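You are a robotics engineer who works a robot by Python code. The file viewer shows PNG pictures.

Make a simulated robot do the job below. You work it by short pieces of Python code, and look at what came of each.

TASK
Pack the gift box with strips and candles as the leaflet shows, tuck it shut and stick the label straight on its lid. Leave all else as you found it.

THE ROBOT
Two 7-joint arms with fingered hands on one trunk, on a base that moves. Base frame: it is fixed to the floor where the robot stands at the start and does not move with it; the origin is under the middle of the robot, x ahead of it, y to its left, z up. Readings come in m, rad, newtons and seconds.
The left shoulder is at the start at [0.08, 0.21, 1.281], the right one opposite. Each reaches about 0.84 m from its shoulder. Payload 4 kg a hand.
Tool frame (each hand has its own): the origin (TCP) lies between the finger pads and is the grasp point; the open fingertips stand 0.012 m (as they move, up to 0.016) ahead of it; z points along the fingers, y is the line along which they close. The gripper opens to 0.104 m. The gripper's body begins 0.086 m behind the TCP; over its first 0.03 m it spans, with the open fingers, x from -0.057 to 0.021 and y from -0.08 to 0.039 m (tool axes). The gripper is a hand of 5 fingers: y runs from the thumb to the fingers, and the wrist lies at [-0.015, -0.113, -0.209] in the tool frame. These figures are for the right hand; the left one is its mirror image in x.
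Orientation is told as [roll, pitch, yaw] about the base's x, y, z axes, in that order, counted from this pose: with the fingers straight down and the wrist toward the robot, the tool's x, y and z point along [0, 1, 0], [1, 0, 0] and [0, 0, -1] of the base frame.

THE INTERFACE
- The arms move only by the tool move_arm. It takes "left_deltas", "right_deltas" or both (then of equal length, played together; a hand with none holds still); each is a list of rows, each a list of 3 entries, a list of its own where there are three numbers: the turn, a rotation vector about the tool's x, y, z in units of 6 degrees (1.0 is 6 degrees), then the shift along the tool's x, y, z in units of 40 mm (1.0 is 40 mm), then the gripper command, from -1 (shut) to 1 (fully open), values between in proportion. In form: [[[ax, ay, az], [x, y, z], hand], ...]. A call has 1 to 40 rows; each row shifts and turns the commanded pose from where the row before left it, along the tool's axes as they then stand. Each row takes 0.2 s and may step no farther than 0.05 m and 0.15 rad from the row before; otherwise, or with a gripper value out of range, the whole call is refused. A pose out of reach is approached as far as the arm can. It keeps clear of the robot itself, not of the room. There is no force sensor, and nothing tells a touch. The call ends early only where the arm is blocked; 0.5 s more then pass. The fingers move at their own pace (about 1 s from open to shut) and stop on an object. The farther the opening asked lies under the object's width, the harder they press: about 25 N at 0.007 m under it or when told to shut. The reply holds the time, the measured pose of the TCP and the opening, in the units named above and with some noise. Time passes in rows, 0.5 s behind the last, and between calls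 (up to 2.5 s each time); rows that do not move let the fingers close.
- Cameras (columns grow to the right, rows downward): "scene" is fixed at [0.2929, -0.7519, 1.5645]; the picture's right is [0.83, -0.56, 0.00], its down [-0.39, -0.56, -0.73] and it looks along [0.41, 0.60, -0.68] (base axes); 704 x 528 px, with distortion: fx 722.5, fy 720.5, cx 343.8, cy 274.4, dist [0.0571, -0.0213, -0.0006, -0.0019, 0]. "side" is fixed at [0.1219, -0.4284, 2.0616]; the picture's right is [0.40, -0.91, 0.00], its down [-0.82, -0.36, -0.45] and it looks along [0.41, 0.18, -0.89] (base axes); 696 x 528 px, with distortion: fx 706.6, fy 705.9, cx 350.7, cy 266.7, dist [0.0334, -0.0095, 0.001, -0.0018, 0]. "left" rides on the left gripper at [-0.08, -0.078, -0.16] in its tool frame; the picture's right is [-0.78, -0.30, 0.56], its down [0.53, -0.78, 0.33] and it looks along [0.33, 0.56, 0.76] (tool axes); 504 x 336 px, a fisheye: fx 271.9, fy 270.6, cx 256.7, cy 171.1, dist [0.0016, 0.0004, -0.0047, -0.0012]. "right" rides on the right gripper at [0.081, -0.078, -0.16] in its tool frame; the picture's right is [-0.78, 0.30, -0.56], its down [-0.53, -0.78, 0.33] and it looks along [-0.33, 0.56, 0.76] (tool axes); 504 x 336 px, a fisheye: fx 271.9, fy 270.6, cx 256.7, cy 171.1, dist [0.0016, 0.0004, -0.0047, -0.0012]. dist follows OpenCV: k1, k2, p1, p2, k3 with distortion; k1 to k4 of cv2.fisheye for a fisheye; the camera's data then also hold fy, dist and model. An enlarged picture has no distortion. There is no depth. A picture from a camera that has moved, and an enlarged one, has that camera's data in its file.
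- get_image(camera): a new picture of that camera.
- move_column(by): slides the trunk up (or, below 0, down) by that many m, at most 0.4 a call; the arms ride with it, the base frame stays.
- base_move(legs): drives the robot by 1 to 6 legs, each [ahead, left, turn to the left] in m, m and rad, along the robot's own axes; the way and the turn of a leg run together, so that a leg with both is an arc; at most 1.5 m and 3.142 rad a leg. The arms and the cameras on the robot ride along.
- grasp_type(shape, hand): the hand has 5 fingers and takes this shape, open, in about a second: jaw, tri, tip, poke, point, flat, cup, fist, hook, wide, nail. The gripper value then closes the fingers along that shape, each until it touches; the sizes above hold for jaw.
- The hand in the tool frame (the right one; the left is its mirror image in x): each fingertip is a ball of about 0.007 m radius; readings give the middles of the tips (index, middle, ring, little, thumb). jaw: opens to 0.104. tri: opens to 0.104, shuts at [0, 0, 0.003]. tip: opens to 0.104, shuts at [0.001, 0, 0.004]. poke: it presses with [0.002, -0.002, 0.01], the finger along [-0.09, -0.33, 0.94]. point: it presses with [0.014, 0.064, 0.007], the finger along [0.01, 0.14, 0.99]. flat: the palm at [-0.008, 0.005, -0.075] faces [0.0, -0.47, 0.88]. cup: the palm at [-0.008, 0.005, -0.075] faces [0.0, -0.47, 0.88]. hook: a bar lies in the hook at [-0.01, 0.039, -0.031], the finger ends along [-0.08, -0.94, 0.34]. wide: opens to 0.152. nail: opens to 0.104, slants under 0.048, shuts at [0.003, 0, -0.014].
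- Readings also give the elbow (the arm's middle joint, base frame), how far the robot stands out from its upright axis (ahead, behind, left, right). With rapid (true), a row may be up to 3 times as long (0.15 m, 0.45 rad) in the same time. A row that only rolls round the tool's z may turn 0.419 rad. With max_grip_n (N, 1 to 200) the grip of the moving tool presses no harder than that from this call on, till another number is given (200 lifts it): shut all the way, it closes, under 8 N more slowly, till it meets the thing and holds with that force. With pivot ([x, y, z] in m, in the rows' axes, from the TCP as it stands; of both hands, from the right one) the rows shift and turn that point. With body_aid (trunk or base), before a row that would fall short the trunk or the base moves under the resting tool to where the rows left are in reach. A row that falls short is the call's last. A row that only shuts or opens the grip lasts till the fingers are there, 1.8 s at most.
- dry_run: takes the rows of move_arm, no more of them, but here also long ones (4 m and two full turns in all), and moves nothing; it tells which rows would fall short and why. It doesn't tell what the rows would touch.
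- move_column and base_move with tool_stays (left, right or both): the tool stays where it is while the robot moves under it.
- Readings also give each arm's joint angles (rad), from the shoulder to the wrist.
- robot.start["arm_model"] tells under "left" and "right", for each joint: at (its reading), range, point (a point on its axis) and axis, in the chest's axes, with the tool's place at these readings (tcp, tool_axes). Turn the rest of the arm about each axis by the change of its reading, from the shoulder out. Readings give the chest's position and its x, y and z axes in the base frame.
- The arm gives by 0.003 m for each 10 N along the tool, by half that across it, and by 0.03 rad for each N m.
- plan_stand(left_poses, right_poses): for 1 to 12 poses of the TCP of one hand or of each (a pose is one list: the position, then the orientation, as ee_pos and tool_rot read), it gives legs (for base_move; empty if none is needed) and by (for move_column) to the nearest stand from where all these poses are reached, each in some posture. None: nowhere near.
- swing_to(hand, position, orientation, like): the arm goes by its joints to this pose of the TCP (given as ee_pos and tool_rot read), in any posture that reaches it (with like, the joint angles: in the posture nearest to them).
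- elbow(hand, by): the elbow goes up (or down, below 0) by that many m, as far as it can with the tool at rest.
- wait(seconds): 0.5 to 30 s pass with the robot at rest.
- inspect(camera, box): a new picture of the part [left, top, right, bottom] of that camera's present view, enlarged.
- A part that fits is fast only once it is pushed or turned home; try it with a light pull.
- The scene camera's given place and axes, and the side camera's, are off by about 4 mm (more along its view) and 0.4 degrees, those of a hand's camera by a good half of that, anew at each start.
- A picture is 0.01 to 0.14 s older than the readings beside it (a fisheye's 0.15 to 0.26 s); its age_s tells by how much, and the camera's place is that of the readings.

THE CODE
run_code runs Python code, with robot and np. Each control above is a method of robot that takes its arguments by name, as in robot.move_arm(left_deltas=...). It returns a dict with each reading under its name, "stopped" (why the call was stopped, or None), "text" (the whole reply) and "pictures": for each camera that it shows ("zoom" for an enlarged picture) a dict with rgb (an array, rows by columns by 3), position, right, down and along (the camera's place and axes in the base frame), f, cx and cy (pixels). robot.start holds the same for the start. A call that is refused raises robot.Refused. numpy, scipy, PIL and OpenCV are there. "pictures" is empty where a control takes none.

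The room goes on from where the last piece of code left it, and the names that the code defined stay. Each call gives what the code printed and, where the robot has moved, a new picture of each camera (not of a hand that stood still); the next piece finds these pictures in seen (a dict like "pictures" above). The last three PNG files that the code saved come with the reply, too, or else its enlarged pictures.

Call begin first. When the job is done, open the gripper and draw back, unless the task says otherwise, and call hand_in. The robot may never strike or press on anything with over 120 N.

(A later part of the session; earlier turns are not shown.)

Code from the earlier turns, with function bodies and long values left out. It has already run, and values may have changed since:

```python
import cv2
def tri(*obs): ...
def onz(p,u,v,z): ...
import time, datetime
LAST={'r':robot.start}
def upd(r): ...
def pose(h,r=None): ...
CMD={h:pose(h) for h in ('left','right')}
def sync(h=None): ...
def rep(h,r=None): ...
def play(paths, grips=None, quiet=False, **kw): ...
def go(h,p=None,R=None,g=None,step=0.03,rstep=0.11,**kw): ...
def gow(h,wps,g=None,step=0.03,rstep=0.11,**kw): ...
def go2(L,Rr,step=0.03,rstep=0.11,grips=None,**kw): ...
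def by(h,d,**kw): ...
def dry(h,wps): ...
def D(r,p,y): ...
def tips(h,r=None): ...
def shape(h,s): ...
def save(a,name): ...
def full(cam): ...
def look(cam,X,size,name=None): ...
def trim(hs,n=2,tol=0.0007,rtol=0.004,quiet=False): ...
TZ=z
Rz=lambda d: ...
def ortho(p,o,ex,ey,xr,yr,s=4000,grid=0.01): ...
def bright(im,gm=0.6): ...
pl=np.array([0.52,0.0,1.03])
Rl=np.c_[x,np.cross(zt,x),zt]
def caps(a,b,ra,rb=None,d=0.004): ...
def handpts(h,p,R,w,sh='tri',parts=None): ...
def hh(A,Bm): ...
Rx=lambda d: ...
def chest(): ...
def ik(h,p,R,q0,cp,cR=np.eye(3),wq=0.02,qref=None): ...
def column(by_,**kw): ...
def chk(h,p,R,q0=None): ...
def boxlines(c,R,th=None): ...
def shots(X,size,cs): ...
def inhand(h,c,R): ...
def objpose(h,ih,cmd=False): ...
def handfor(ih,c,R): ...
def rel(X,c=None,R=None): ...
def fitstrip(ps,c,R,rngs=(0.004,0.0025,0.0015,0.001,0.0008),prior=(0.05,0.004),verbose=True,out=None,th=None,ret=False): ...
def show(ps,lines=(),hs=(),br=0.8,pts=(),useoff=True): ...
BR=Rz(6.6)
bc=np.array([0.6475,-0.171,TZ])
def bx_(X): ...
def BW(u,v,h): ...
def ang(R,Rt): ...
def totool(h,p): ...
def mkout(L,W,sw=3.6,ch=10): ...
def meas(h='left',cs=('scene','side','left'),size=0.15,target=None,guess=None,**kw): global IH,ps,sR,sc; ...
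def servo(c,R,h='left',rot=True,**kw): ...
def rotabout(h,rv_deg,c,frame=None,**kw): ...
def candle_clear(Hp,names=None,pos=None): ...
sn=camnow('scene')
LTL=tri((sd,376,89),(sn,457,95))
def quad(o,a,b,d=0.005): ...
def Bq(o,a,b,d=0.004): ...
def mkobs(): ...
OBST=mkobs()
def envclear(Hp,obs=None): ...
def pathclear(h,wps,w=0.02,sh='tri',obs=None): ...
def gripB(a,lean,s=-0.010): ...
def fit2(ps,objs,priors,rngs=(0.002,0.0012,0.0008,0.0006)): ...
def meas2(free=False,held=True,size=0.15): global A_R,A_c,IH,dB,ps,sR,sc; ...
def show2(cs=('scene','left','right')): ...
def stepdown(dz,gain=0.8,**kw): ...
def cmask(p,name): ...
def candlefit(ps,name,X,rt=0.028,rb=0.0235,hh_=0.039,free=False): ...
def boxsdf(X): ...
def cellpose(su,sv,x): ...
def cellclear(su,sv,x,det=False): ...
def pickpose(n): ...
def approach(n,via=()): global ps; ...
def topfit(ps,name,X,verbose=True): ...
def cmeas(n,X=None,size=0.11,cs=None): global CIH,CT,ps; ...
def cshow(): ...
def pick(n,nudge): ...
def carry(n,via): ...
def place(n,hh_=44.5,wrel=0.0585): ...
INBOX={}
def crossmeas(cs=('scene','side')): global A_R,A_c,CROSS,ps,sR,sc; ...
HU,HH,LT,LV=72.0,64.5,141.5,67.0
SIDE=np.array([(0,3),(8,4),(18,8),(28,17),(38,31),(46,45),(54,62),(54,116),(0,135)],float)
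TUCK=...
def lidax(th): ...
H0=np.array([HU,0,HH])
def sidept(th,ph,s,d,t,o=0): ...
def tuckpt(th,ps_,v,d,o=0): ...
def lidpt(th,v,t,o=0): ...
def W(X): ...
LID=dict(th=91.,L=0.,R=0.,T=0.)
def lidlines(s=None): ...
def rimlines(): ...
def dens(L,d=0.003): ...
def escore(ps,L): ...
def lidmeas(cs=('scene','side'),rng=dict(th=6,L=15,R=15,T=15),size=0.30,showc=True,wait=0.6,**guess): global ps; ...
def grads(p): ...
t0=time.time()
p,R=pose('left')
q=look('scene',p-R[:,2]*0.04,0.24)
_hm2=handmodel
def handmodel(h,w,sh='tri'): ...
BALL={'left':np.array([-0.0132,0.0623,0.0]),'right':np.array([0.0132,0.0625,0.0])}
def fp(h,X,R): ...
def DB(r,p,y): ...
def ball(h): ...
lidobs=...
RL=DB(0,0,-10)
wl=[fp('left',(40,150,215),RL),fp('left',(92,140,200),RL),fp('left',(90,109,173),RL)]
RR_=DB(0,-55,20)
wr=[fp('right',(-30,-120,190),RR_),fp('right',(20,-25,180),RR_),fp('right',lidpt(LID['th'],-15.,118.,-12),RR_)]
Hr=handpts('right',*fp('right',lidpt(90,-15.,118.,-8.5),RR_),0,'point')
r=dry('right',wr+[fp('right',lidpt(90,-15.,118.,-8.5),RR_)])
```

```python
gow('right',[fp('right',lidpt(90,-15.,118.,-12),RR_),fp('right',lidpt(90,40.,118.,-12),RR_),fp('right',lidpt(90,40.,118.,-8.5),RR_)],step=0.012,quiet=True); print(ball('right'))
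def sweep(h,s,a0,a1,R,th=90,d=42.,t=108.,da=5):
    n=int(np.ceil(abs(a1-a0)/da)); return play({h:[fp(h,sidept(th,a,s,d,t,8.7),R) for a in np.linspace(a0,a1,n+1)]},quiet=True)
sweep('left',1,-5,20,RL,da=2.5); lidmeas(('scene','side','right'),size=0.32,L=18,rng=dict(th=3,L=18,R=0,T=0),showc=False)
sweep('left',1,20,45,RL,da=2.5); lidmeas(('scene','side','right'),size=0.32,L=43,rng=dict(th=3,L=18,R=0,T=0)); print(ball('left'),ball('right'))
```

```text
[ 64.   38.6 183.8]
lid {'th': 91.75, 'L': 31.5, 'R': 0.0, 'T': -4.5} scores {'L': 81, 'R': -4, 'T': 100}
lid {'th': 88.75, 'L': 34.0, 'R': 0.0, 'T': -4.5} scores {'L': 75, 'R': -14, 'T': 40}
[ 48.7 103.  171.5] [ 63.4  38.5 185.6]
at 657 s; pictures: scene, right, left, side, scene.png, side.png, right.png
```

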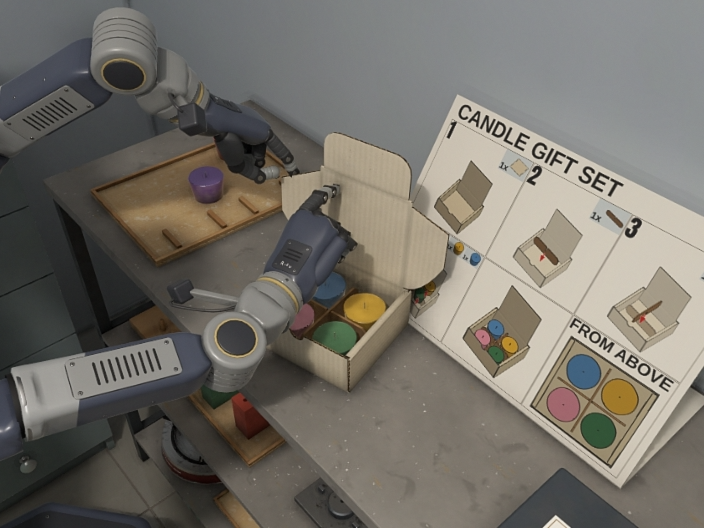

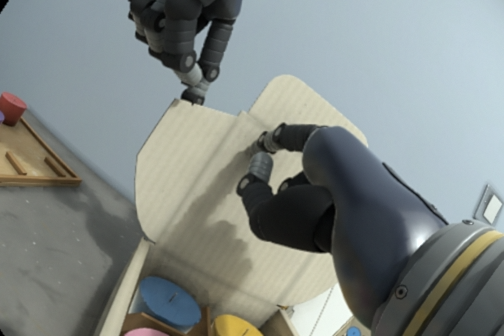

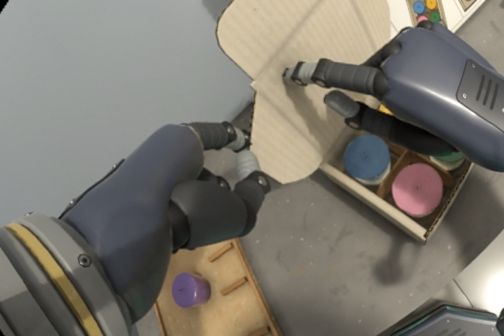

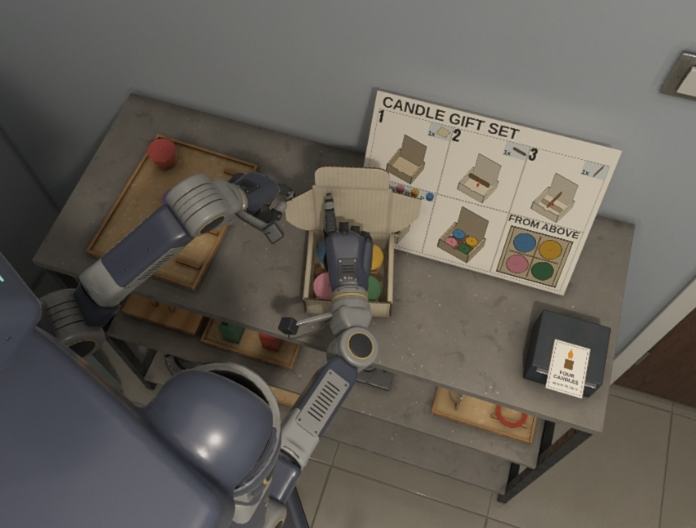

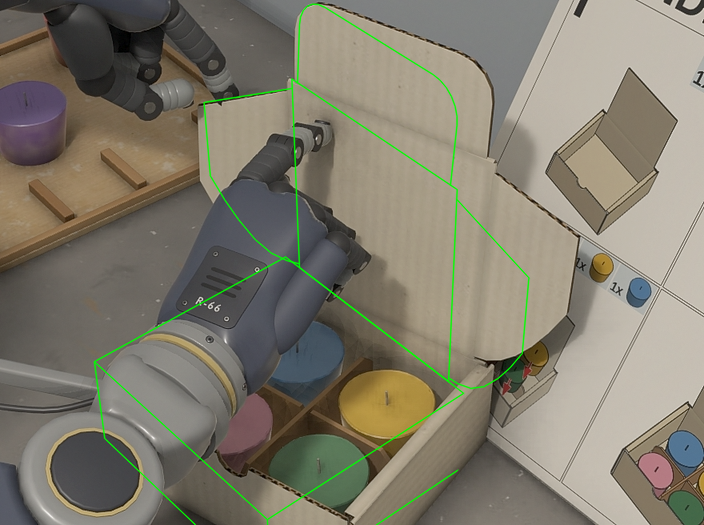

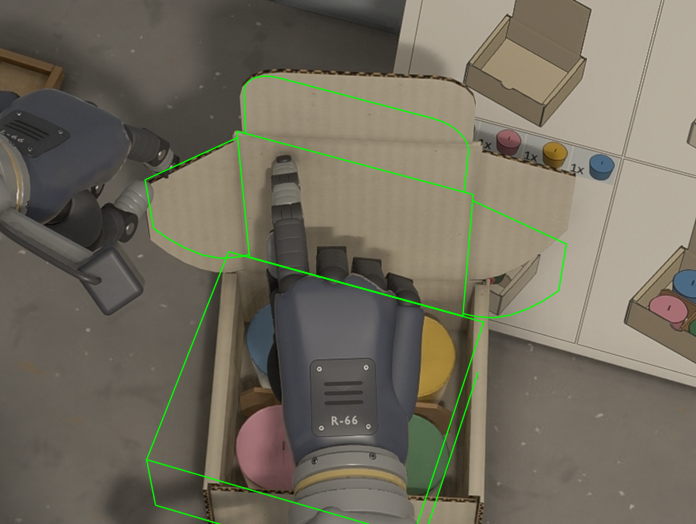

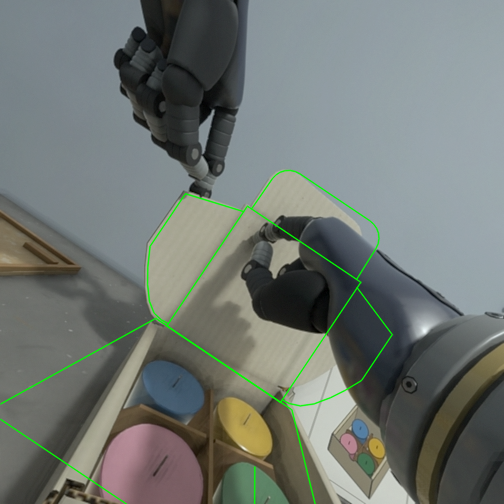

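```python
bc0,BR0=bc.copy(),BR.copy(); CB={n:bx_(X) for n,X in INBOX.items()}
go2(fp('left',(70,125,180),RL),fp('right',(40,20,185),RR_),step=0.008,quiet=True)
go2(fp('left',(60,160,215),RL),fp('right',(-40,-100,200),RR_),step=0.02,quiet=True)
go('right',[0.53,-0.46,1.03],D(0,-30,10),quiet=True)
def setbox(c,yaw):
    global bc,BR,BYAW
    bc=np.array([c[0],c[1],TZ]); BYAW=yaw; BR=Rz(yaw); OBST.update(mkobs())
def boxedges():
    return [W([(-73.3,-80,65),(-73.3,80,65)]),W([(-73.3,80,65),(70,80,65)]),W([(-73.3,-80,65),(70,-80,65)]),W([(-69,71.5,65),(69,71.5,65)]),W([(-69,-71.5,65),(69,-71.5,65)]),
            W([(-73.3,80,1),(-73.3,-80,1)]),W([(-73.3,-80,1),(70,-80,1)]),W([(-73.3,80,1),(-73.3,80,65)]),W([(-73.3,-80,1),(-73.3,-80,65)]),W([(71,-80,1),(71,-80,65)])]
from scipy.optimize import minimize
def boxfit(ps,span=(0.003,1.5)):
    c0,y0=bc[:2].copy(),BYAW
    def sc_(x):
        global bc,BR
        bc=np.array([c0[0]+x[0]/1000,c0[1]+x[1]/1000,TZ]); BR=Rz(y0+x[2]); return -sum(escore(ps,L) for L in boxedges())
    a,b=span[0]*1000,span[1]
    G=[(x,y,w) for x in np.arange(-a,a+.1,1.5) for y in np.arange(-a,a+.1,1.5) for w in np.arange(-b,b+.1,1.5)]
    x=min(G,key=sc_); s=minimize(sc_,x,method='Nelder-Mead',options=dict(initial_simplex=np.array(x)+np.vstack([np.zeros(3),np.eye(3)*0.8]),xatol=0.1,fatol=0.1))
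    setbox(c0+s.x[:2]/1000,y0+s.x[2]); print('box',bc,'yaw',round(BYAW,2),'score',round(-s.fun),'moved',np.round(s.x,1))
def boxbycandles(ps):
    X={n:topfit(ps,n,W([*CB[n][:2],42.7]),verbose=False) for n in CB}
    A=np.array([CB[n][:2] for n in CB])/1000; B_=np.array([X[n][:2] for n in CB]); a,b=A-A.mean(0),B_-B_.mean(0)
    y=np.rad2deg(np.arctan2((a[:,0]*b[:,1]-a[:,1]*b[:,0]).sum(),(a*b).sum())); setbox(B_.mean(0)-Rz(y)[:2,:2]@A.mean(0),y); print('by candles',bc,y,{n:bx_(X[n]).tolist() for n in X})
upd(robot.wait(seconds=1))
sd=full('side'); fl,fr_=onz(sd,305,309,TZ+0.065),onz(sd,393,311,TZ+0.065)
piv=W([63,38,0]); setbox(piv+Rz(16)@(bc0-piv),6.6+16)
pc=shots(BW(0,0,60),0.3,('scene','side')); boxbycandles(pc); boxbycandles(pc); boxfit(pc)
lidmeas(size=0.34,th=90,L=12,rng=dict(th=5,L=18,R=6,T=6))
print(tri((sd,376,89),(sn,457,95))[0],LTL[0])
```

```text
by candles [ 0.6563 -0.1861  0.8397] 19.722098958701316 {'green': [-32.0, -33.2, 42.6], 'pink': [-32.8, 35.3, 43.2], 'yellow': [34.0, -33.8, 41.3], 'blue': [39.1, 36.1, 42.7]}
by candles [ 0.6562 -0.1862  0.8397] 19.65204716880893 {'green': [-31.9, -33.3, 42.8], 'pink': [-32.7, 35.3, 43.3], 'yellow': [33.9, -33.8, 41.7], 'blue': [39.0, 36.1, 42.9]}
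box [ 0.6592 -0.1866  0.8397] yaw 21.29 score 700 moved [ 3.1 -0.4  1.6]
lid {'th': 90.25, 'L': 12.0, 'R': 1.5, 'T': 1.5} scores {'L': 117, 'R': 114, 'T': 120}
[ 0.9007 -0.1279  1.1009] [ 0.9007 -0.1279  1.1009]
at 664 s; pictures: scene, right, left, side, scene.png, side.png
```

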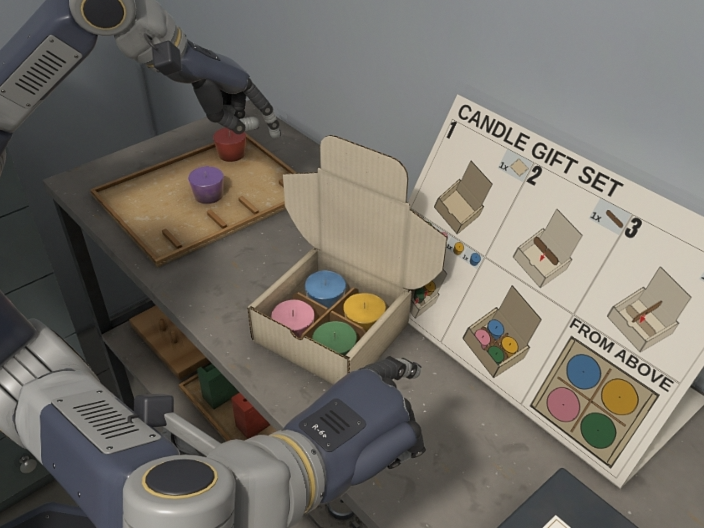

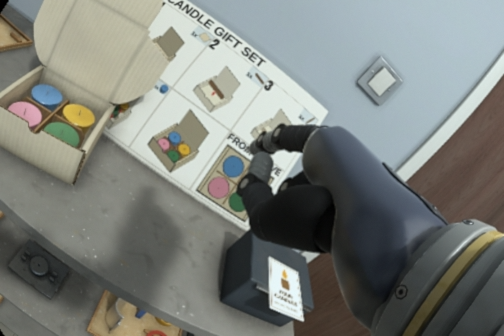

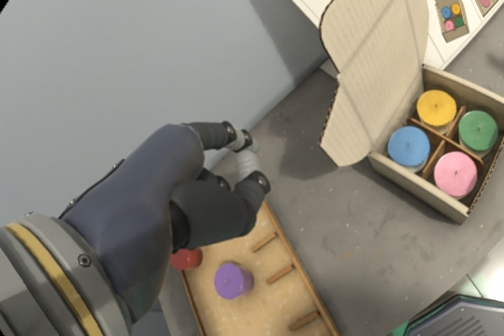

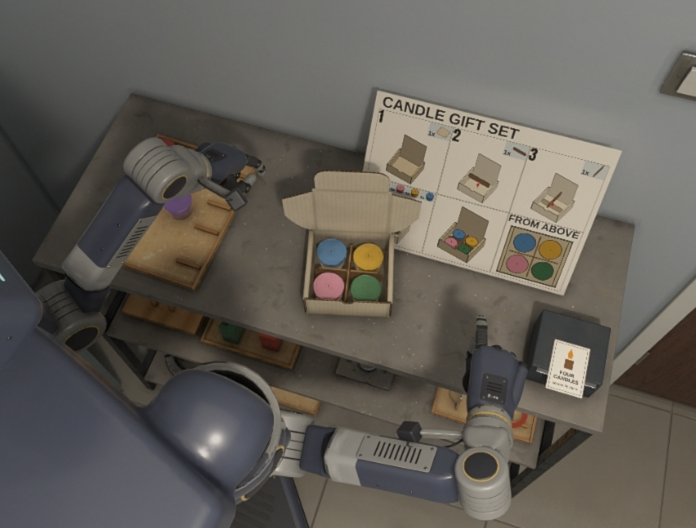

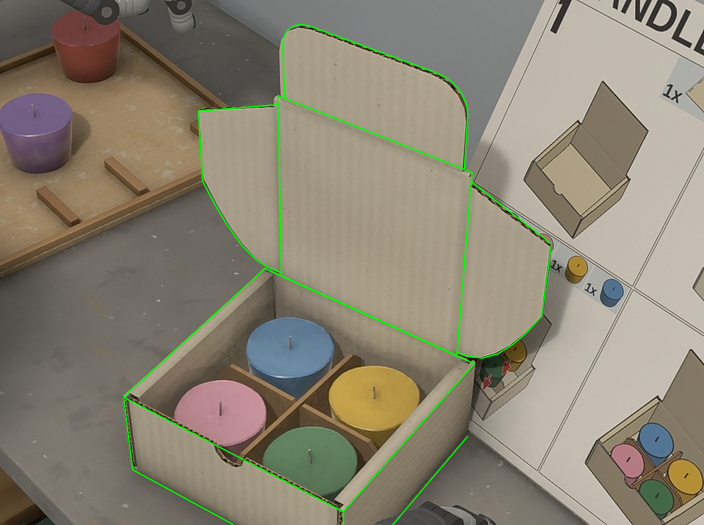

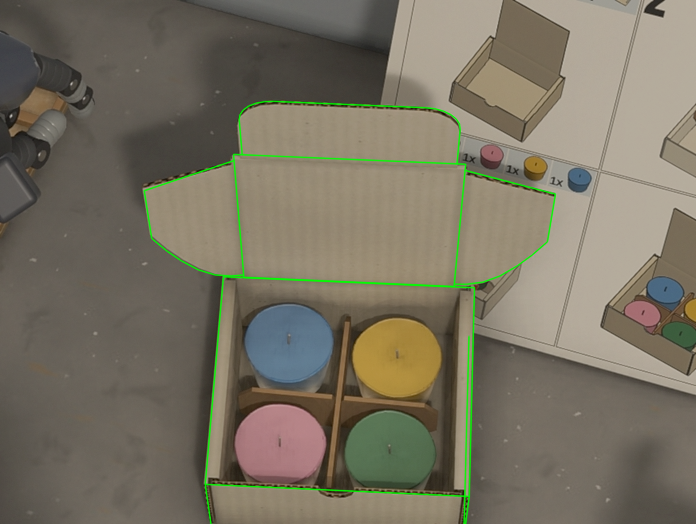

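```python
import inspect as _i
print(LID, bc, BYAW)
ps=full('scene'); pd=full('side')
```

```text
{'th': 90.25, 'L': 12.0, 'R': 1.5, 'T': 1.5} [ 0.6592 -0.1866  0.8397] 21.290310123814564
at 664 s; pictures: none, as the robot has not moved
```

```python
save(ps['rgb'],'scene.png'); save(pd['rgb'],'side.png')
p=look('side',BW(0,0,80),0.45,'z1.png')
print(SIDE, TUCK, H0, LT, LV, CB, BALL)
for h in ('left','right'): rep(h)
```

```text
[[  0.   3.]
 [  8.   4.]
 [ 18.   8.]
 [ 28.  17.]
 [ 38.  31.]
 [ 46.  45.]
 [ 54.  62.]
 [ 54. 116.]
 [  0. 135.]] [[ 62.       0.    ]
 [ 62.      37.    ]
 [ 61.3185  42.1764]
 [ 59.3205  47.    ]
 [ 56.1421  51.1421]
 [ 52.      54.3205]
 [ 47.1764  56.3185]
 [ 42.      57.    ]
 [-42.      57.    ]
 [-47.1764  56.3185]
 [-52.      54.3205]
 [-56.1421  51.1421]
 [-59.3205  47.    ]
 [-61.3185  42.1764]
 [-62.      37.    ]
 [-62.       0.    ]] [72.   0.  64.5] 141.5 67.0 {'green': array([-31.5, -33.3,  42.7]), 'pink': array([-32.6,  35.3,  43. ]), 'yellow': array([ 33.5, -33.7,  42.5]), 'blue': array([38.9, 36. , 43. ])} {'left': array([-0.0132,  0.0623,  0.    ]), 'right': array([0.0132, 0.0625, 0.    ])}
left pos [0.6284 0.0101 1.0532] rpy [-0.1  0.1 -3.6] w 0.0 err mm [ 1.1 -1.6 -1.5] deg [-0.1  0.1 -0.2] q [-0.37  0.45 -0.11  1.83 -0.2  -1.67  0.34]
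right pos [ 0.5304 -0.4637  1.0309] rpy [  0.1 -30.   10. ] w 0.0002 err mm [ 0.4 -3.7  0.9] deg [ 0.1 -0.   0.1] q [ 0.21  0.27  1.13  1.8   0.94 -1.71 -1.27]
at 664 s; pictures: scene.png, side.png, z1.png
```

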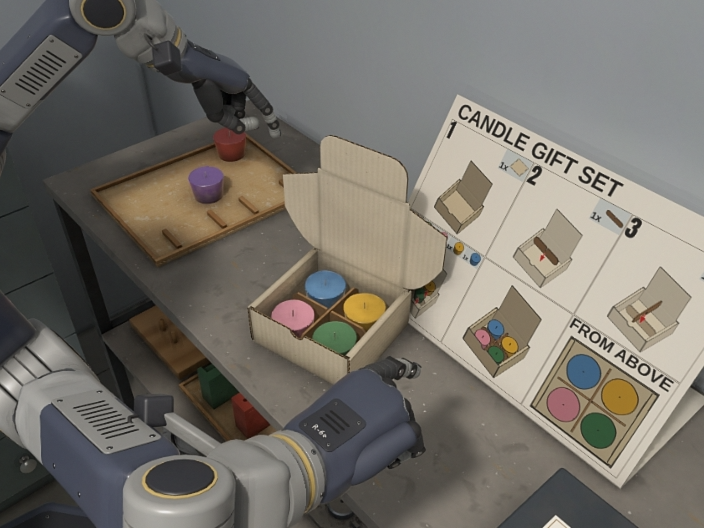

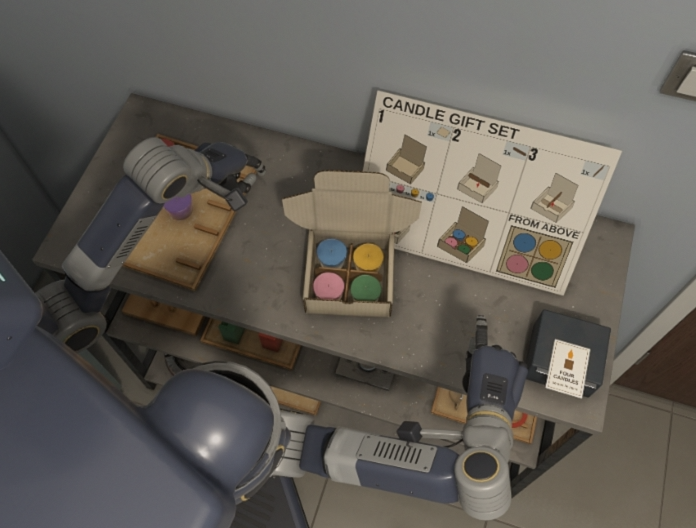

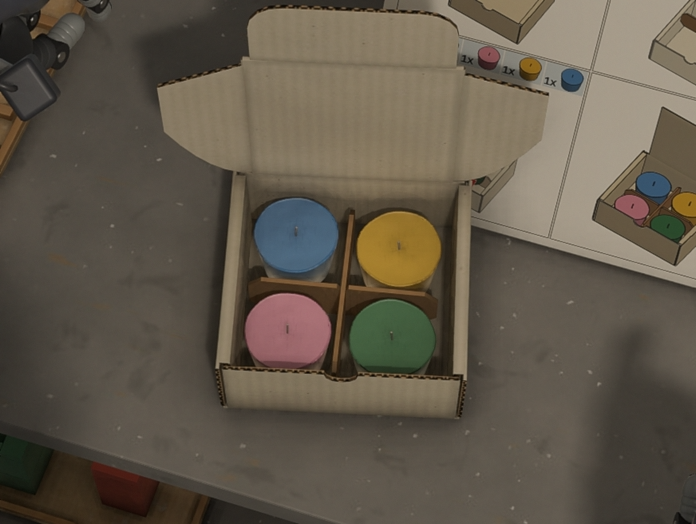

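```python
cp,cR=chest()
sync('left'); sync('right')
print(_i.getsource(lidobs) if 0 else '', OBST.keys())
by('left',[0,0.035,0.02])
Rp=DB(0,-10,0)
wps=[fp('right',(-35,-125,130),Rp),fp('right',(-35,-100,48),Rp)]
print(pathclear('right',wps,0.0,'point',lidobs()))
print(envclear(handpts('right',*fp('right',(-35,-87.5,48),Rp),0,'point',parts=None),lidobs()))
Hp=handpts('right',*fp('right',(-35,-87.5,48),Rp),0,'point')
for k in Hp: print(k,envclear({k:Hp[k]},lidobs()))
r=dry('right',wps)
```

```text
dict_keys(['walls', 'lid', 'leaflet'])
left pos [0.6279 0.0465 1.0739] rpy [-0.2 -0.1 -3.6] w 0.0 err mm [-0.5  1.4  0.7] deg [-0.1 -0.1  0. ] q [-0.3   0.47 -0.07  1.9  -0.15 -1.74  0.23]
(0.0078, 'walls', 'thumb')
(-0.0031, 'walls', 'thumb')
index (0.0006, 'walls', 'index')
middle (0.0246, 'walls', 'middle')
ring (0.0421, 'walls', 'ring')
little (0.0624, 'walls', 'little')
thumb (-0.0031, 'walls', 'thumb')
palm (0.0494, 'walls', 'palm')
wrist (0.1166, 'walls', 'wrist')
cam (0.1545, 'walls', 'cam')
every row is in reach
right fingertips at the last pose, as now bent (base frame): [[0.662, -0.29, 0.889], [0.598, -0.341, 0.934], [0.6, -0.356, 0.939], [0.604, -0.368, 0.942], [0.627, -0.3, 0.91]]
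at 665 s; pictures: scene, left, side
```

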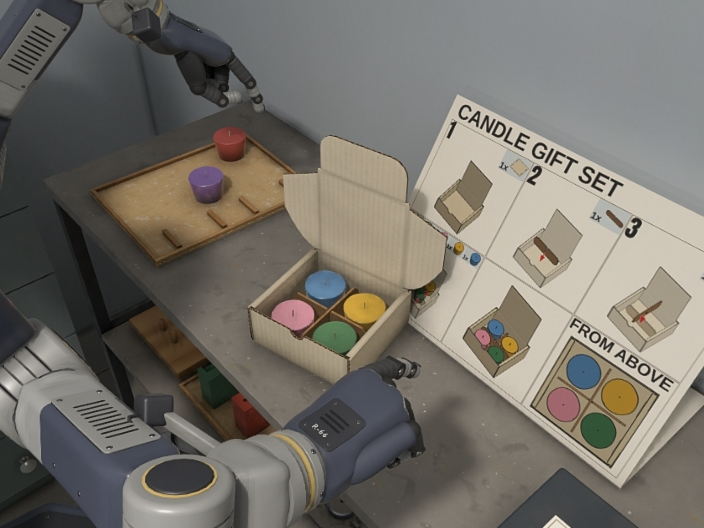

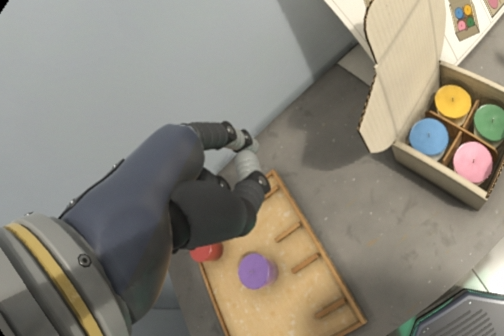

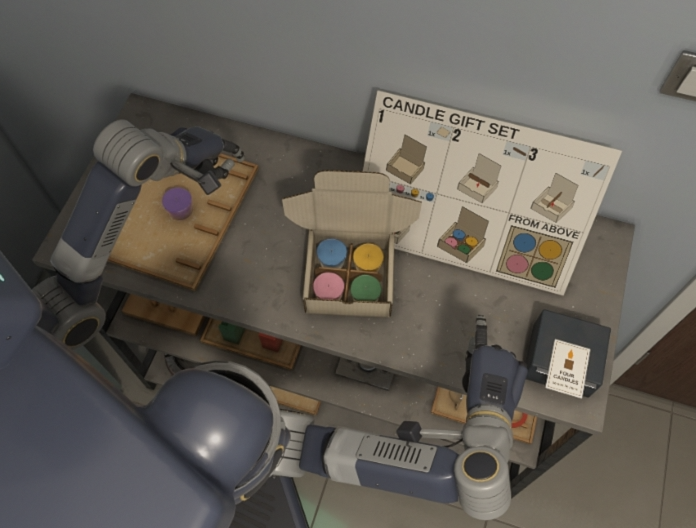

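```python
Rp=DB(0,-10,18)
Hp=handpts('right',*fp('right',(-35,-87.5,48),Rp),0,'point')
print([envclear({k:Hp[k]},lidobs()) for k in Hp])
wps=[fp('right',(-35,-135,130),Rp),fp('right',(-35,-115,48),Rp),fp('right',(-35,-94,48),Rp)]
print(pathclear('right',wps,0.0,'point',lidobs()))
r=dry('right',wps)
if 'every row' in r['text']:
    gow('right',wps,step=0.02); trim('right'); print(ball('right'))
```

```text
[(0.0012, 'walls', 'index'), (0.036, 'walls', 'middle'), (0.053, 'walls', 'ring'), (0.0738, 'walls', 'little'), (0.0066, 'walls', 'thumb'), (0.0537, 'walls', 'palm'), (0.1226, 'walls', 'wrist'), (0.1612, 'table', 'cam')]
(0.0075, 'walls', 'index')
every row is in reach
right fingertips at the last pose, as now bent (base frame): [[0.66, -0.285, 0.889], [0.615, -0.353, 0.934], [0.621, -0.367, 0.939], [0.628, -0.377, 0.943], [0.629, -0.305, 0.91]]
right pos [ 0.6207 -0.3334  0.8784] rpy [ 0.1 -9.9 39.3] w 0.0002 err mm [-0.8  2.7  1.5] deg [-0.   0.2  0. ] q [ 0.01  0.32  0.77  1.35  0.59 -1.49 -1.48]
right pos [ 0.6204 -0.3352  0.8767] rpy [ -0.2 -10.   39.4] w 0.0002 err mm [-1.1  0.9 -0.2] deg [-0.2 -0.1  0. ] q [ 0.02  0.32  0.78  1.35  0.6  -1.49 -1.49]
[-37.1 -92.2  47.1]
at 671 s; pictures: scene, right, side
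```

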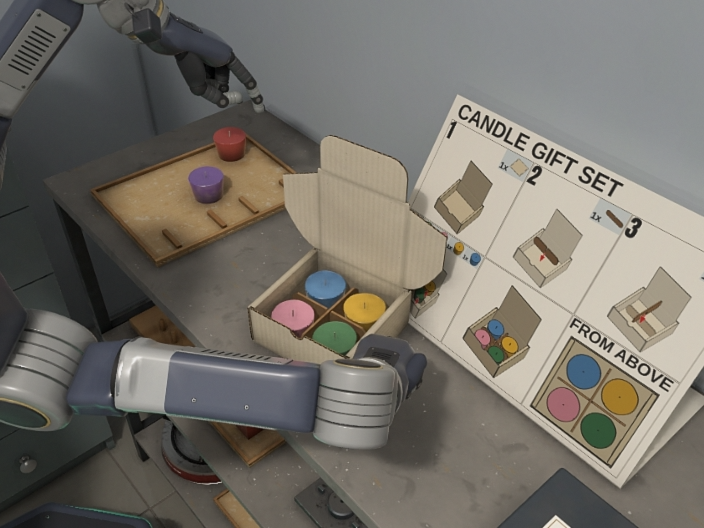

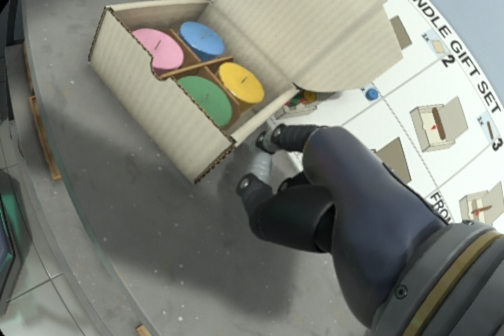

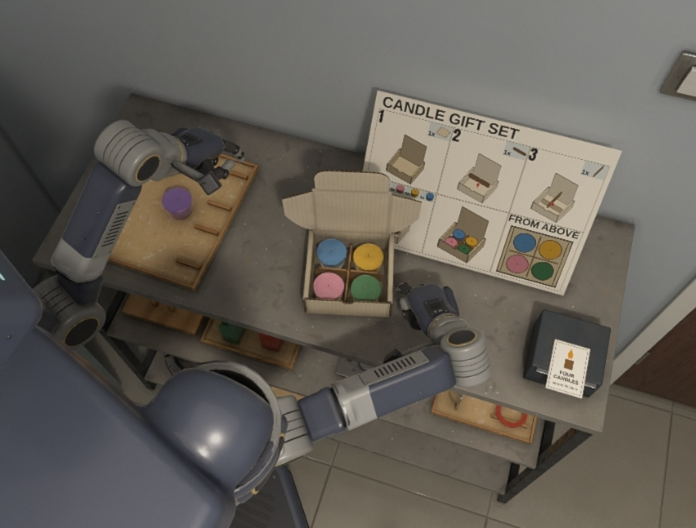

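```python
gow('right',[fp('right',(-35,-87,48),Rp),fp('right',(-47,-68,48),Rp)],step=0.003)
upd(robot.wait(seconds=0.5))
print(ball('right'))
b_old=(bc.copy(),BYAW)
setbox(bc[:2]+BR[:2,:2]@np.array([-0.001,0.013]),BYAW-8)
ps=shots(BW(0,0,50),0.3,('side','right'))
boxfit(ps,span=(0.006,4.5))
show(ps,rimlines()+lidlines(),useoff=False)
```

```text
right pos [ 0.5999 -0.3189  0.8773] rpy [ -0.2 -10.   39.1] w 0.0002 err mm [-0.9 -2.7  0.4] deg [-0.1 -0.1 -0.2] q [-0.05  0.21  0.77  1.45  0.66 -1.46 -1.44]
[-49.4 -69.9  48.3]
box [ 0.6518 -0.1748  0.8397] yaw 15.12 score 749 moved [-1.7  0.1  1.8]
at 674 s; pictures: scene, right, side, side.png, right.png
```

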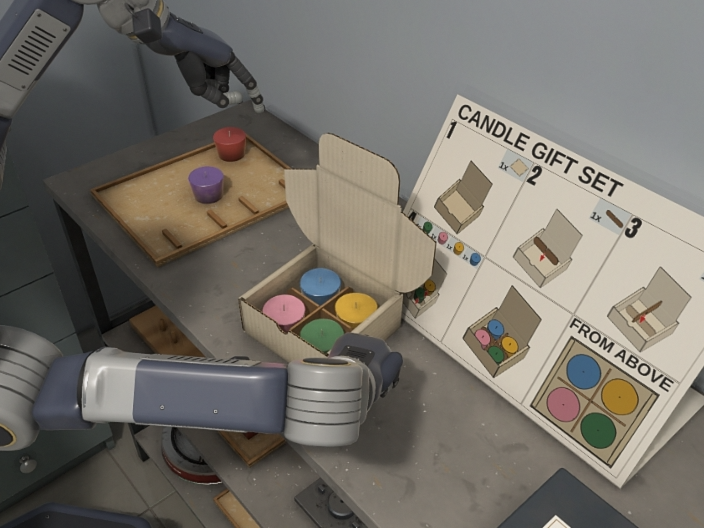

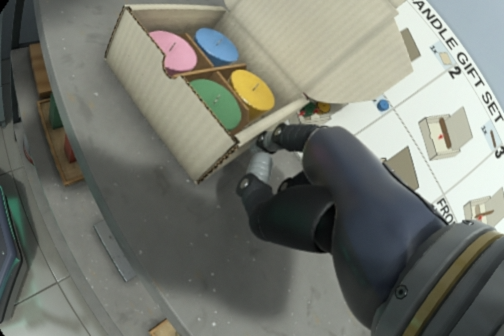

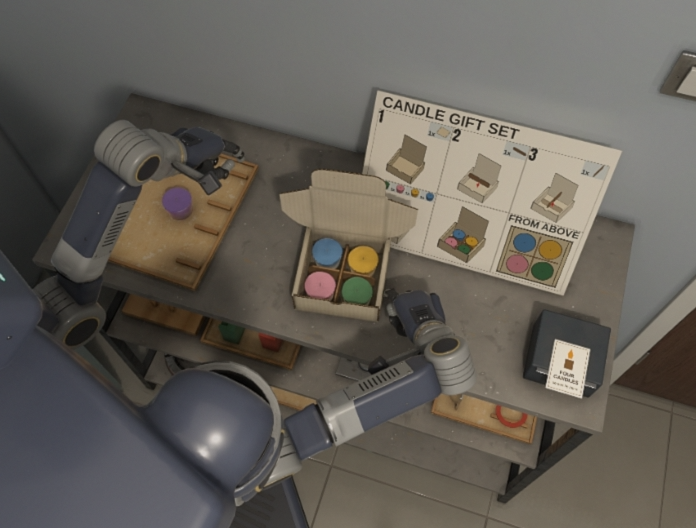

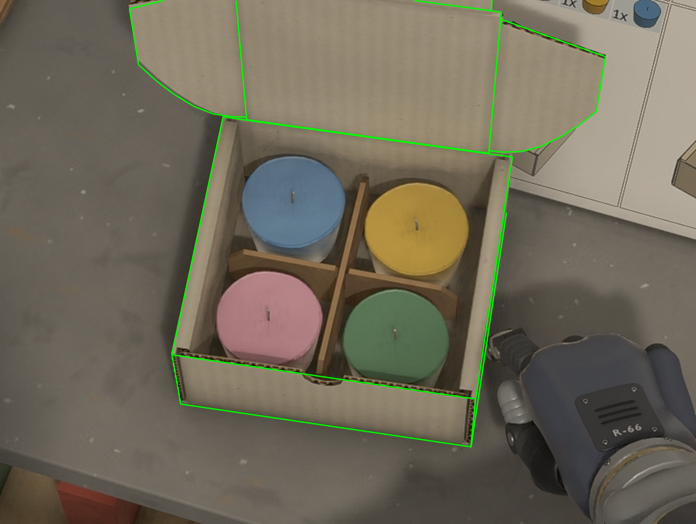

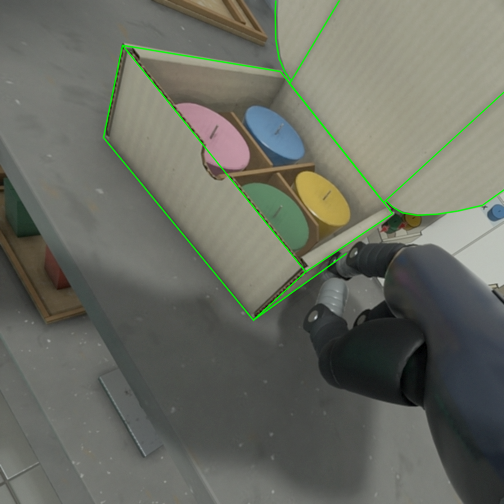

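```python
b=bx_(CMD['right'][0]+CMD['right'][1]@BALL['right']); print(b, ball('right'))
gow('right',[fp('right',b+np.array([-20,21,0]),Rp)],step=0.003)
upd(robot.wait(seconds=0.5))
b=bx_(CMD['right'][0]+CMD['right'][1]@BALL['right'])
gow('right',[fp('right',b+np.array([-4,-25,0]),Rp)],step=0.008)
setbox(bc[:2]+BR[:2,:2]@np.array([-0.005,0.011]),BYAW-9)
upd(robot.wait(seconds=0.5))
ps=shots(BW(0,0,50),0.3,('side','right'))
boxfit(ps,span=(0.006,4.5))
show(ps,rimlines()+lidlines(),useoff=False)
```

```text
[-35.4 -86.   48. ] [-37.5 -88.1  48.3]
right pos [ 0.5755 -0.3026  0.8772] rpy [ -0.1 -10.   39.1] w 0.0959 err mm [-0.5 -1.4  0.3] deg [-0.1 -0.1 -0.2] q [-0.11  0.09  0.76  1.55  0.74 -1.42 -1.38]
right pos [ 0.5779 -0.3285  0.8789] rpy [ -0.1 -10.1  39.1] w 0.0958 err mm [-0.8 -2.1  2. ] deg [ 0.  -0.1 -0.2] q [-0.03  0.16  0.79  1.49  0.7  -1.5  -1.46]
box [ 0.6436 -0.1605  0.8397] yaw 7.28 score 741 moved [-0.6  5.   1.2]
at 679 s; pictures: scene, right, side, side.png, right.png
```

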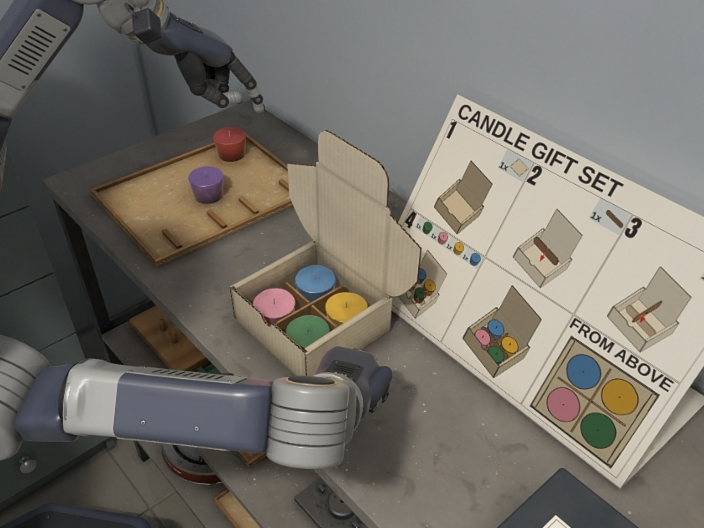

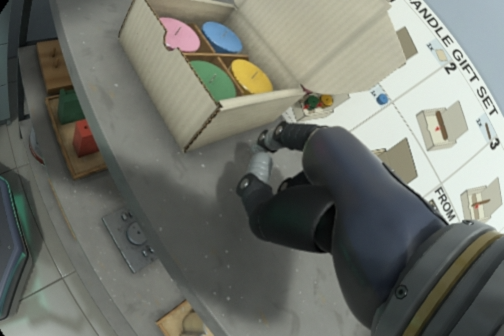

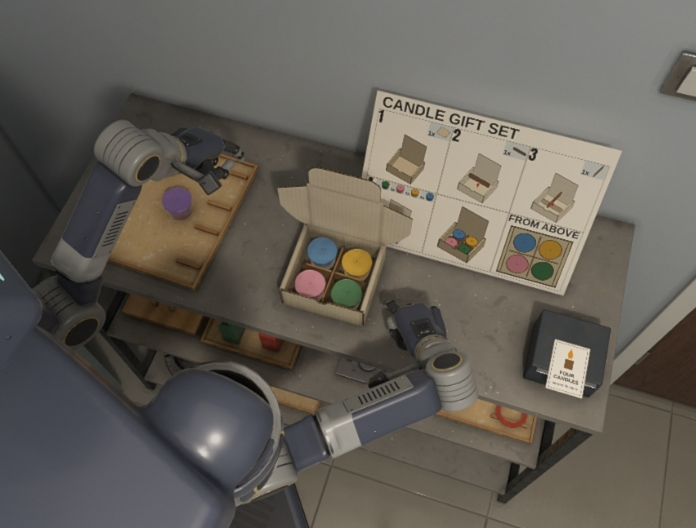

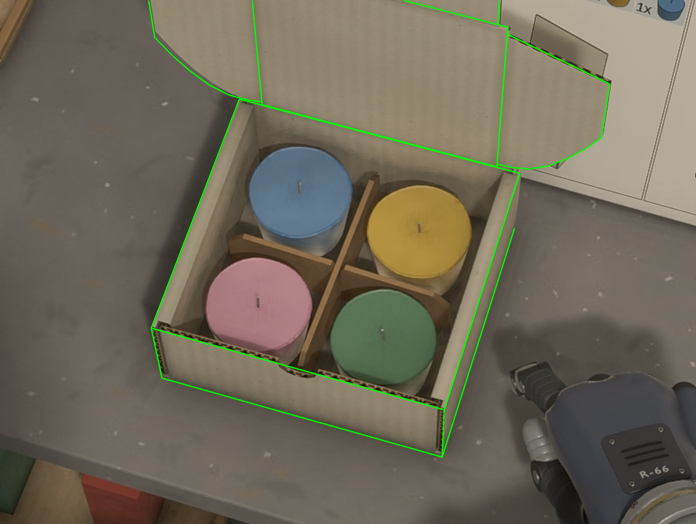

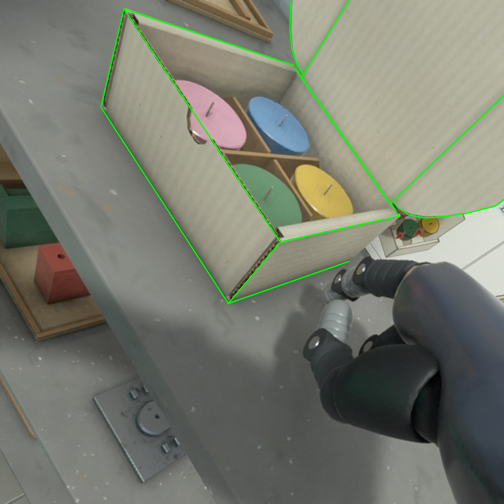

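```python
go('right',*fp('right',(-30,-150,190),DB(0,-10,10)))
upd(robot.wait(seconds=0.6))
ps=shots(BW(0,0,45),0.22,('side','scene','right','left'))
boxfit(ps,span=(0.0015,0))
for n in CB:
    X=topfit(ps,n,W([*CB[n][:2],42.7]),verbose=False); print(n,bx_(X))
for k in ['SL','SH','STRIP','A_c','sc']:
    if k in globals(): print(k,globals()[k])
```

```text
right pos [ 0.5757 -0.3467  1.0172] rpy [ -0.1 -10.   16.9] w 0.0958 err mm [-2.3 -2.8 -1.7] deg [-0.  -0.  -0.4] q [-0.1   0.21  0.83  1.97  0.54 -1.63 -0.88]
box [ 0.6434 -0.1606  0.8397] yaw 7.56 score 1141 moved [-0.1 -0.1  0.3]
green [-33.8 -34.7  42.7]
pink [-34.8  35.1  43.1]
yellow [ 33.1 -35.5  40.2]
blue [37.2 34.5 42.8]
SL 0.128
SH [[ 0.1836 -0.0976 -0.9781]
 [ 0.8637 -0.4592  0.2079]
 [-0.4695 -0.8829  0.    ]]
A_c [ 0.6501 -0.1679  0.8629]
sc [ 0.6498 -0.1687  0.8632]
at 681 s; pictures: scene, right, side, 1153_zoom.png, 1154_zoom.png, 1155_zoom.png
```

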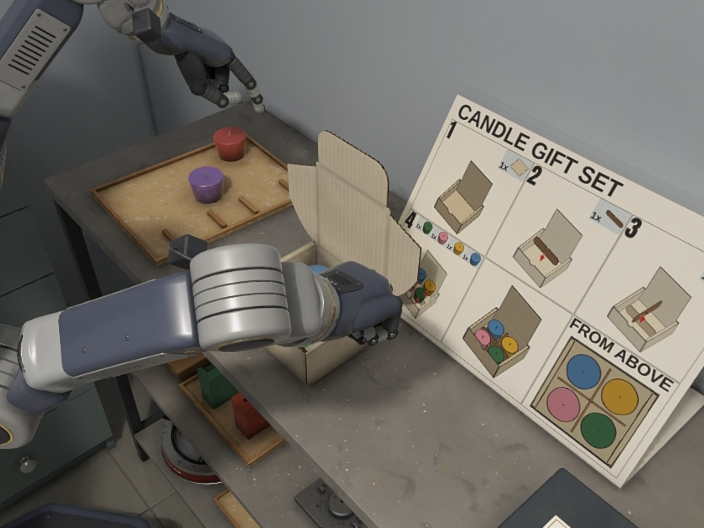

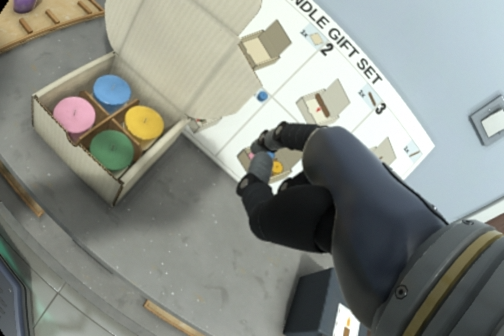

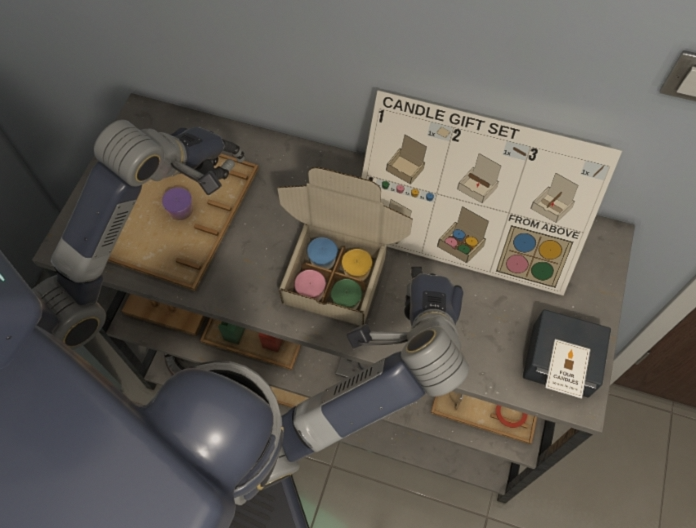

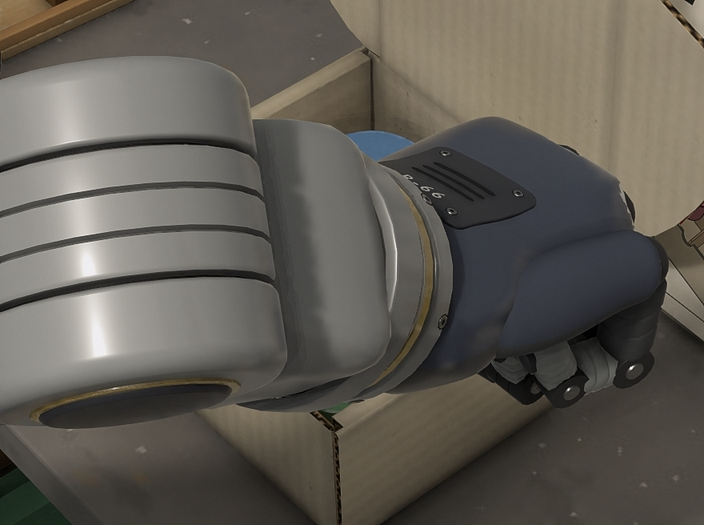

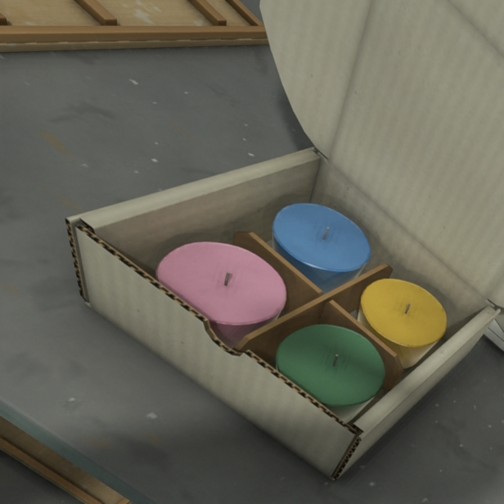

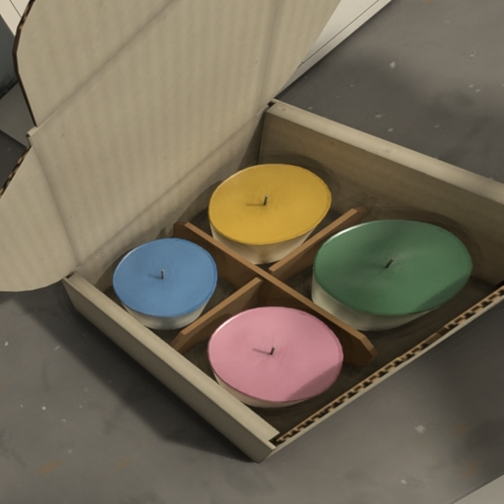

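```python
CB={'green':np.array([-33.8,-34.7,42.7]),'pink':np.array([-34.8,35.1,43.]),'yellow':np.array([32.5,-35.,42.5]),'blue':np.array([37.2,34.5,42.8])}
print([ (j['range']) for j in robot.start['arm_model']['right']['joints']] if 'joints' in robot.start['arm_model']['right'] else robot.start['arm_model']['right'])
```

```text
{'at': [0.16441, 0.15952, 0.2597, 2.4658, 0.23719, -2.01079, -0.26285], 'range': [[-1.8675, 1.8675], [-1.15192, 2.16421], [-2.56563, 2.56563], [0.03491, 2.56563], [-2.86234, 2.86234], [-2.00713, 2.00713], [-3.00197, 3.00197]], 'point': [[0.0779, -0.2096, 0.0703], [0.078, -0.2096, 0.0003], [0.0923, -0.2119, -0.0885], [0.1075, -0.2093, -0.2989], [0.1337, -0.2252, -0.2058], [0.2232, -0.2732, -0.0289], [0.2655, -0.2733, -0.0847]], 'axis': [[0.0015, -0.0003, -1.0], [-0.1636, -0.9865, 0.0001], [0.1582, -0.0263, -0.9871], [-0.4081, -0.912, -0.0411], [0.4389, -0.2355, 0.8671], [-0.2087, -0.9654, -0.1566], [0.6038, -0.0012, -0.7972]], 'slides': [False, False, False, False, False, False, False], 'tcp': [0.3372, -0.2585, -0.2378], 'tool_axes': [[0.0016, 1.0, -0.0003], [1.0, -0.0016, 0.0024], [0.0024, -0.0003, -1.0]]}
at 681 s; pictures: none, as the robot has not moved
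```

```python
cp,cR=chest(); print(cp)
def qnow(h): return np.array(LAST['r'][h+'_joint angles'])
def holdpose(h,pitch=-5,roll=0,v=18,d=20):
    s=1 if h=='right' else -1
    R=DB(0,pitch,0)
    R=BR@Rx(roll*s)@BR.T@R
    return W(tuckpt(LID['th'],LID['T'],s*v,d))-R@np.array([0,0,0.0035]),R
for h in('right','left'):
  for pitch in(0,-8):
    p,R=holdpose(h,pitch); chk(h,p,R,qnow(h))
def swR(h,roll,pitch,yaw):
    s=1 if h=='left' else -1
    return BR@Rz(-s*yaw)@Rx(-s*roll)@D(0,pitch,0)
print(swR('left',45,0,0)[:,2])
for h,o,s in(('left','right',1),('right','left',-1)):
  Ho=handpts(o,*holdpose(o),0.003,'jaw')
  for roll in(30,45,60):
    for pitch in(0,-15):
      for yaw in(0,20):
        R=swR(h,roll,pitch,yaw); res=[]
        for a in(10,40,70,105):
            p,_=fp(h,sidept(90,a,s,43.,95.,8.7),R); q,e,m=ik(h,p,R,qnow(h),cp,cR)
            Hp=handpts(h,p,R,0,'point'); st={**LID,'LR'[s<0]:a}; ob=lidobs(st)
            c1=envclear({k:v for k,v in Hp.items() if k!='index'},ob); c2=envclear({'index':Hp['index'][:-4]},ob)
            res.append((e,m,hh(Hp,Ho),c1,c2))
        print(h,roll,pitch,yaw,'ikerr %.3f marg %.2f'%(max(r[0] for r in res),min(r[1] for r in res)),min(r[2] for r in res),min(r[3] for r in res),min(r[4] for r in res))
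```

```text
[ 0.1424 -0.0311  1.332 ]
   right [-0.14  0.64 -0.08  1.58 -0.01 -1.58  0.09] err 0.0 margin 0.43 elbow [ 0.3831 -0.219   1.0802] wrist [ 0.6021 -0.163   1.2784]
   right [-0.14  0.53 -0.09  1.69 -0.03 -1.44  0.09] err 0.0 margin 0.57 elbow [ 0.3543 -0.2239  1.0633] wrist [ 0.5738 -0.1667  1.2605]
   left [-0.64  1.02 -0.23  0.92 -0.31 -1.52  0.88] err 0.0 margin 0.49 elbow [0.4204 0.0375 1.158 ] wrist [ 0.6029 -0.1689  1.2784]
   left [-0.65  0.94 -0.28  1.02 -0.42 -1.47  0.94] err 0.0 margin 0.53 elbow [0.4069 0.0449 1.1383] wrist [ 0.5746 -0.1726  1.2605]
[ 0.093  -0.701  -0.7071]
left 30 0 0 ikerr 0.000 marg 0.74 (0.0341, 'cam', 'cam') (0.012, 'L', 'thumb') (-0.0001, 'L', 'index')
left 30 0 20 ikerr 0.000 marg 0.74 (0.0551, 'cam', 'cam') (0.012, 'L', 'thumb') (0.0041, 'L', 'index')
left 30 -15 0 ikerr 0.000 marg 0.78 (0.0703, 'index', 'thumb') (0.0161, 'L', 'thumb') (-0.005, 'L', 'index')
left 30 -15 20 ikerr 0.000 marg 0.76 (0.0698, 'index', 'thumb') (0.0167, 'L', 'thumb') (-0.0006, 'L', 'index')
left 45 0 0 ikerr 0.000 marg 0.75 (0.0688, 'cam', 'cam') (0.0143, 'L', 'thumb') (0.002, 'L', 'index')
left 45 0 20 ikerr 0.000 marg 0.80 (0.0704, 'index', 'thumb') (0.0135, 'L', 'thumb') (0.006, 'L', 'index')
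left 45 -15 0 ikerr 0.000 marg 0.80 (0.0729, 'index', 'thumb') (0.0168, 'L', 'thumb') (-0.0023, 'L', 'index')
left 45 -15 20 ikerr 0.000 marg 0.84 (0.0726, 'index', 'thumb') (0.017, 'L', 'thumb') (0.0021, 'L', 'index')
left 60 0 0 ikerr 0.000 marg 0.84 (0.073, 'index', 'thumb') (0.0163, 'L', 'thumb') (0.0031, 'L', 'index')
left 60 0 20 ikerr 0.000 marg 0.82 (0.0729, 'index', 'thumb') (0.0164, 'L', 'thumb') (0.0076, 'L', 'index')
left 60 -15 0 ikerr 0.001 marg 0.88 (0.073, 'index', 'thumb') (0.0181, 'L', 'thumb') (-0.0008, 'L', 'index')
left 60 -15 20 ikerr 0.000 marg 0.94 (0.073, 'index', 'thumb') (0.0178, 'L', 'thumb') (0.0039, 'L', 'index')
right 30 0 0 ikerr 0.000 marg 0.41 (0.0342, 'cam', 'cam') (0.0122, 'R', 'thumb') (-0.0003, 'R', 'index')
right 30 0 20 ikerr 0.000 marg 0.19 (0.0553, 'cam', 'cam') (0.0122, 'R', 'thumb') (0.0039, 'R', 'index')
right 30 -15 0 ikerr 0.000 marg 0.74 (0.0704, 'index', 'thumb') (0.0163, 'R', 'thumb') (-0.0052, 'R', 'index')
right 30 -15 20 ikerr 0.000 marg 0.40 (0.07, 'index', 'thumb') (0.0168, 'R', 'thumb') (-0.0007, 'R', 'index')
right 45 0 0 ikerr 0.000 marg 0.36 (0.0689, 'cam', 'cam') (0.0145, 'R', 'thumb') (0.0018, 'R', 'index')
right 45 0 20 ikerr 0.000 marg 0.13 (0.0705, 'index', 'thumb') (0.0137, 'R', 'thumb') (0.0058, 'R', 'index')
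right 45 -15 0 ikerr 0.000 marg 0.67 (0.073, 'index', 'thumb') (0.017, 'R', 'thumb') (-0.0024, 'R', 'index')
right 45 -15 20 ikerr 0.000 marg 0.31 (0.0727, 'index', 'thumb') (0.0171, 'R', 'thumb') (0.002, 'R', 'index')
right 60 0 0 ikerr 0.000 marg 0.31 (0.073, 'index', 'thumb') (0.0165, 'R', 'thumb') (0.003, 'R', 'index')
right 60 0 20 ikerr 0.001 marg 0.09 (0.073, 'index', 'thumb') (0.0166, 'R', 'thumb') (0.0074, 'R', 'index')
right 60 -15 0 ikerr 0.000 marg 0.61 (0.073, 'index', 'thumb') (0.0183, 'R', 'thumb') (-0.0009, 'R', 'index')
right 60 -15 20 ikerr 0.000 marg 0.24 (0.0731, 'index', 'thumb') (0.018, 'R', 'thumb') (0.0038, 'R', 'index')
at 681 s; pictures: none, as the robot has not moved
```

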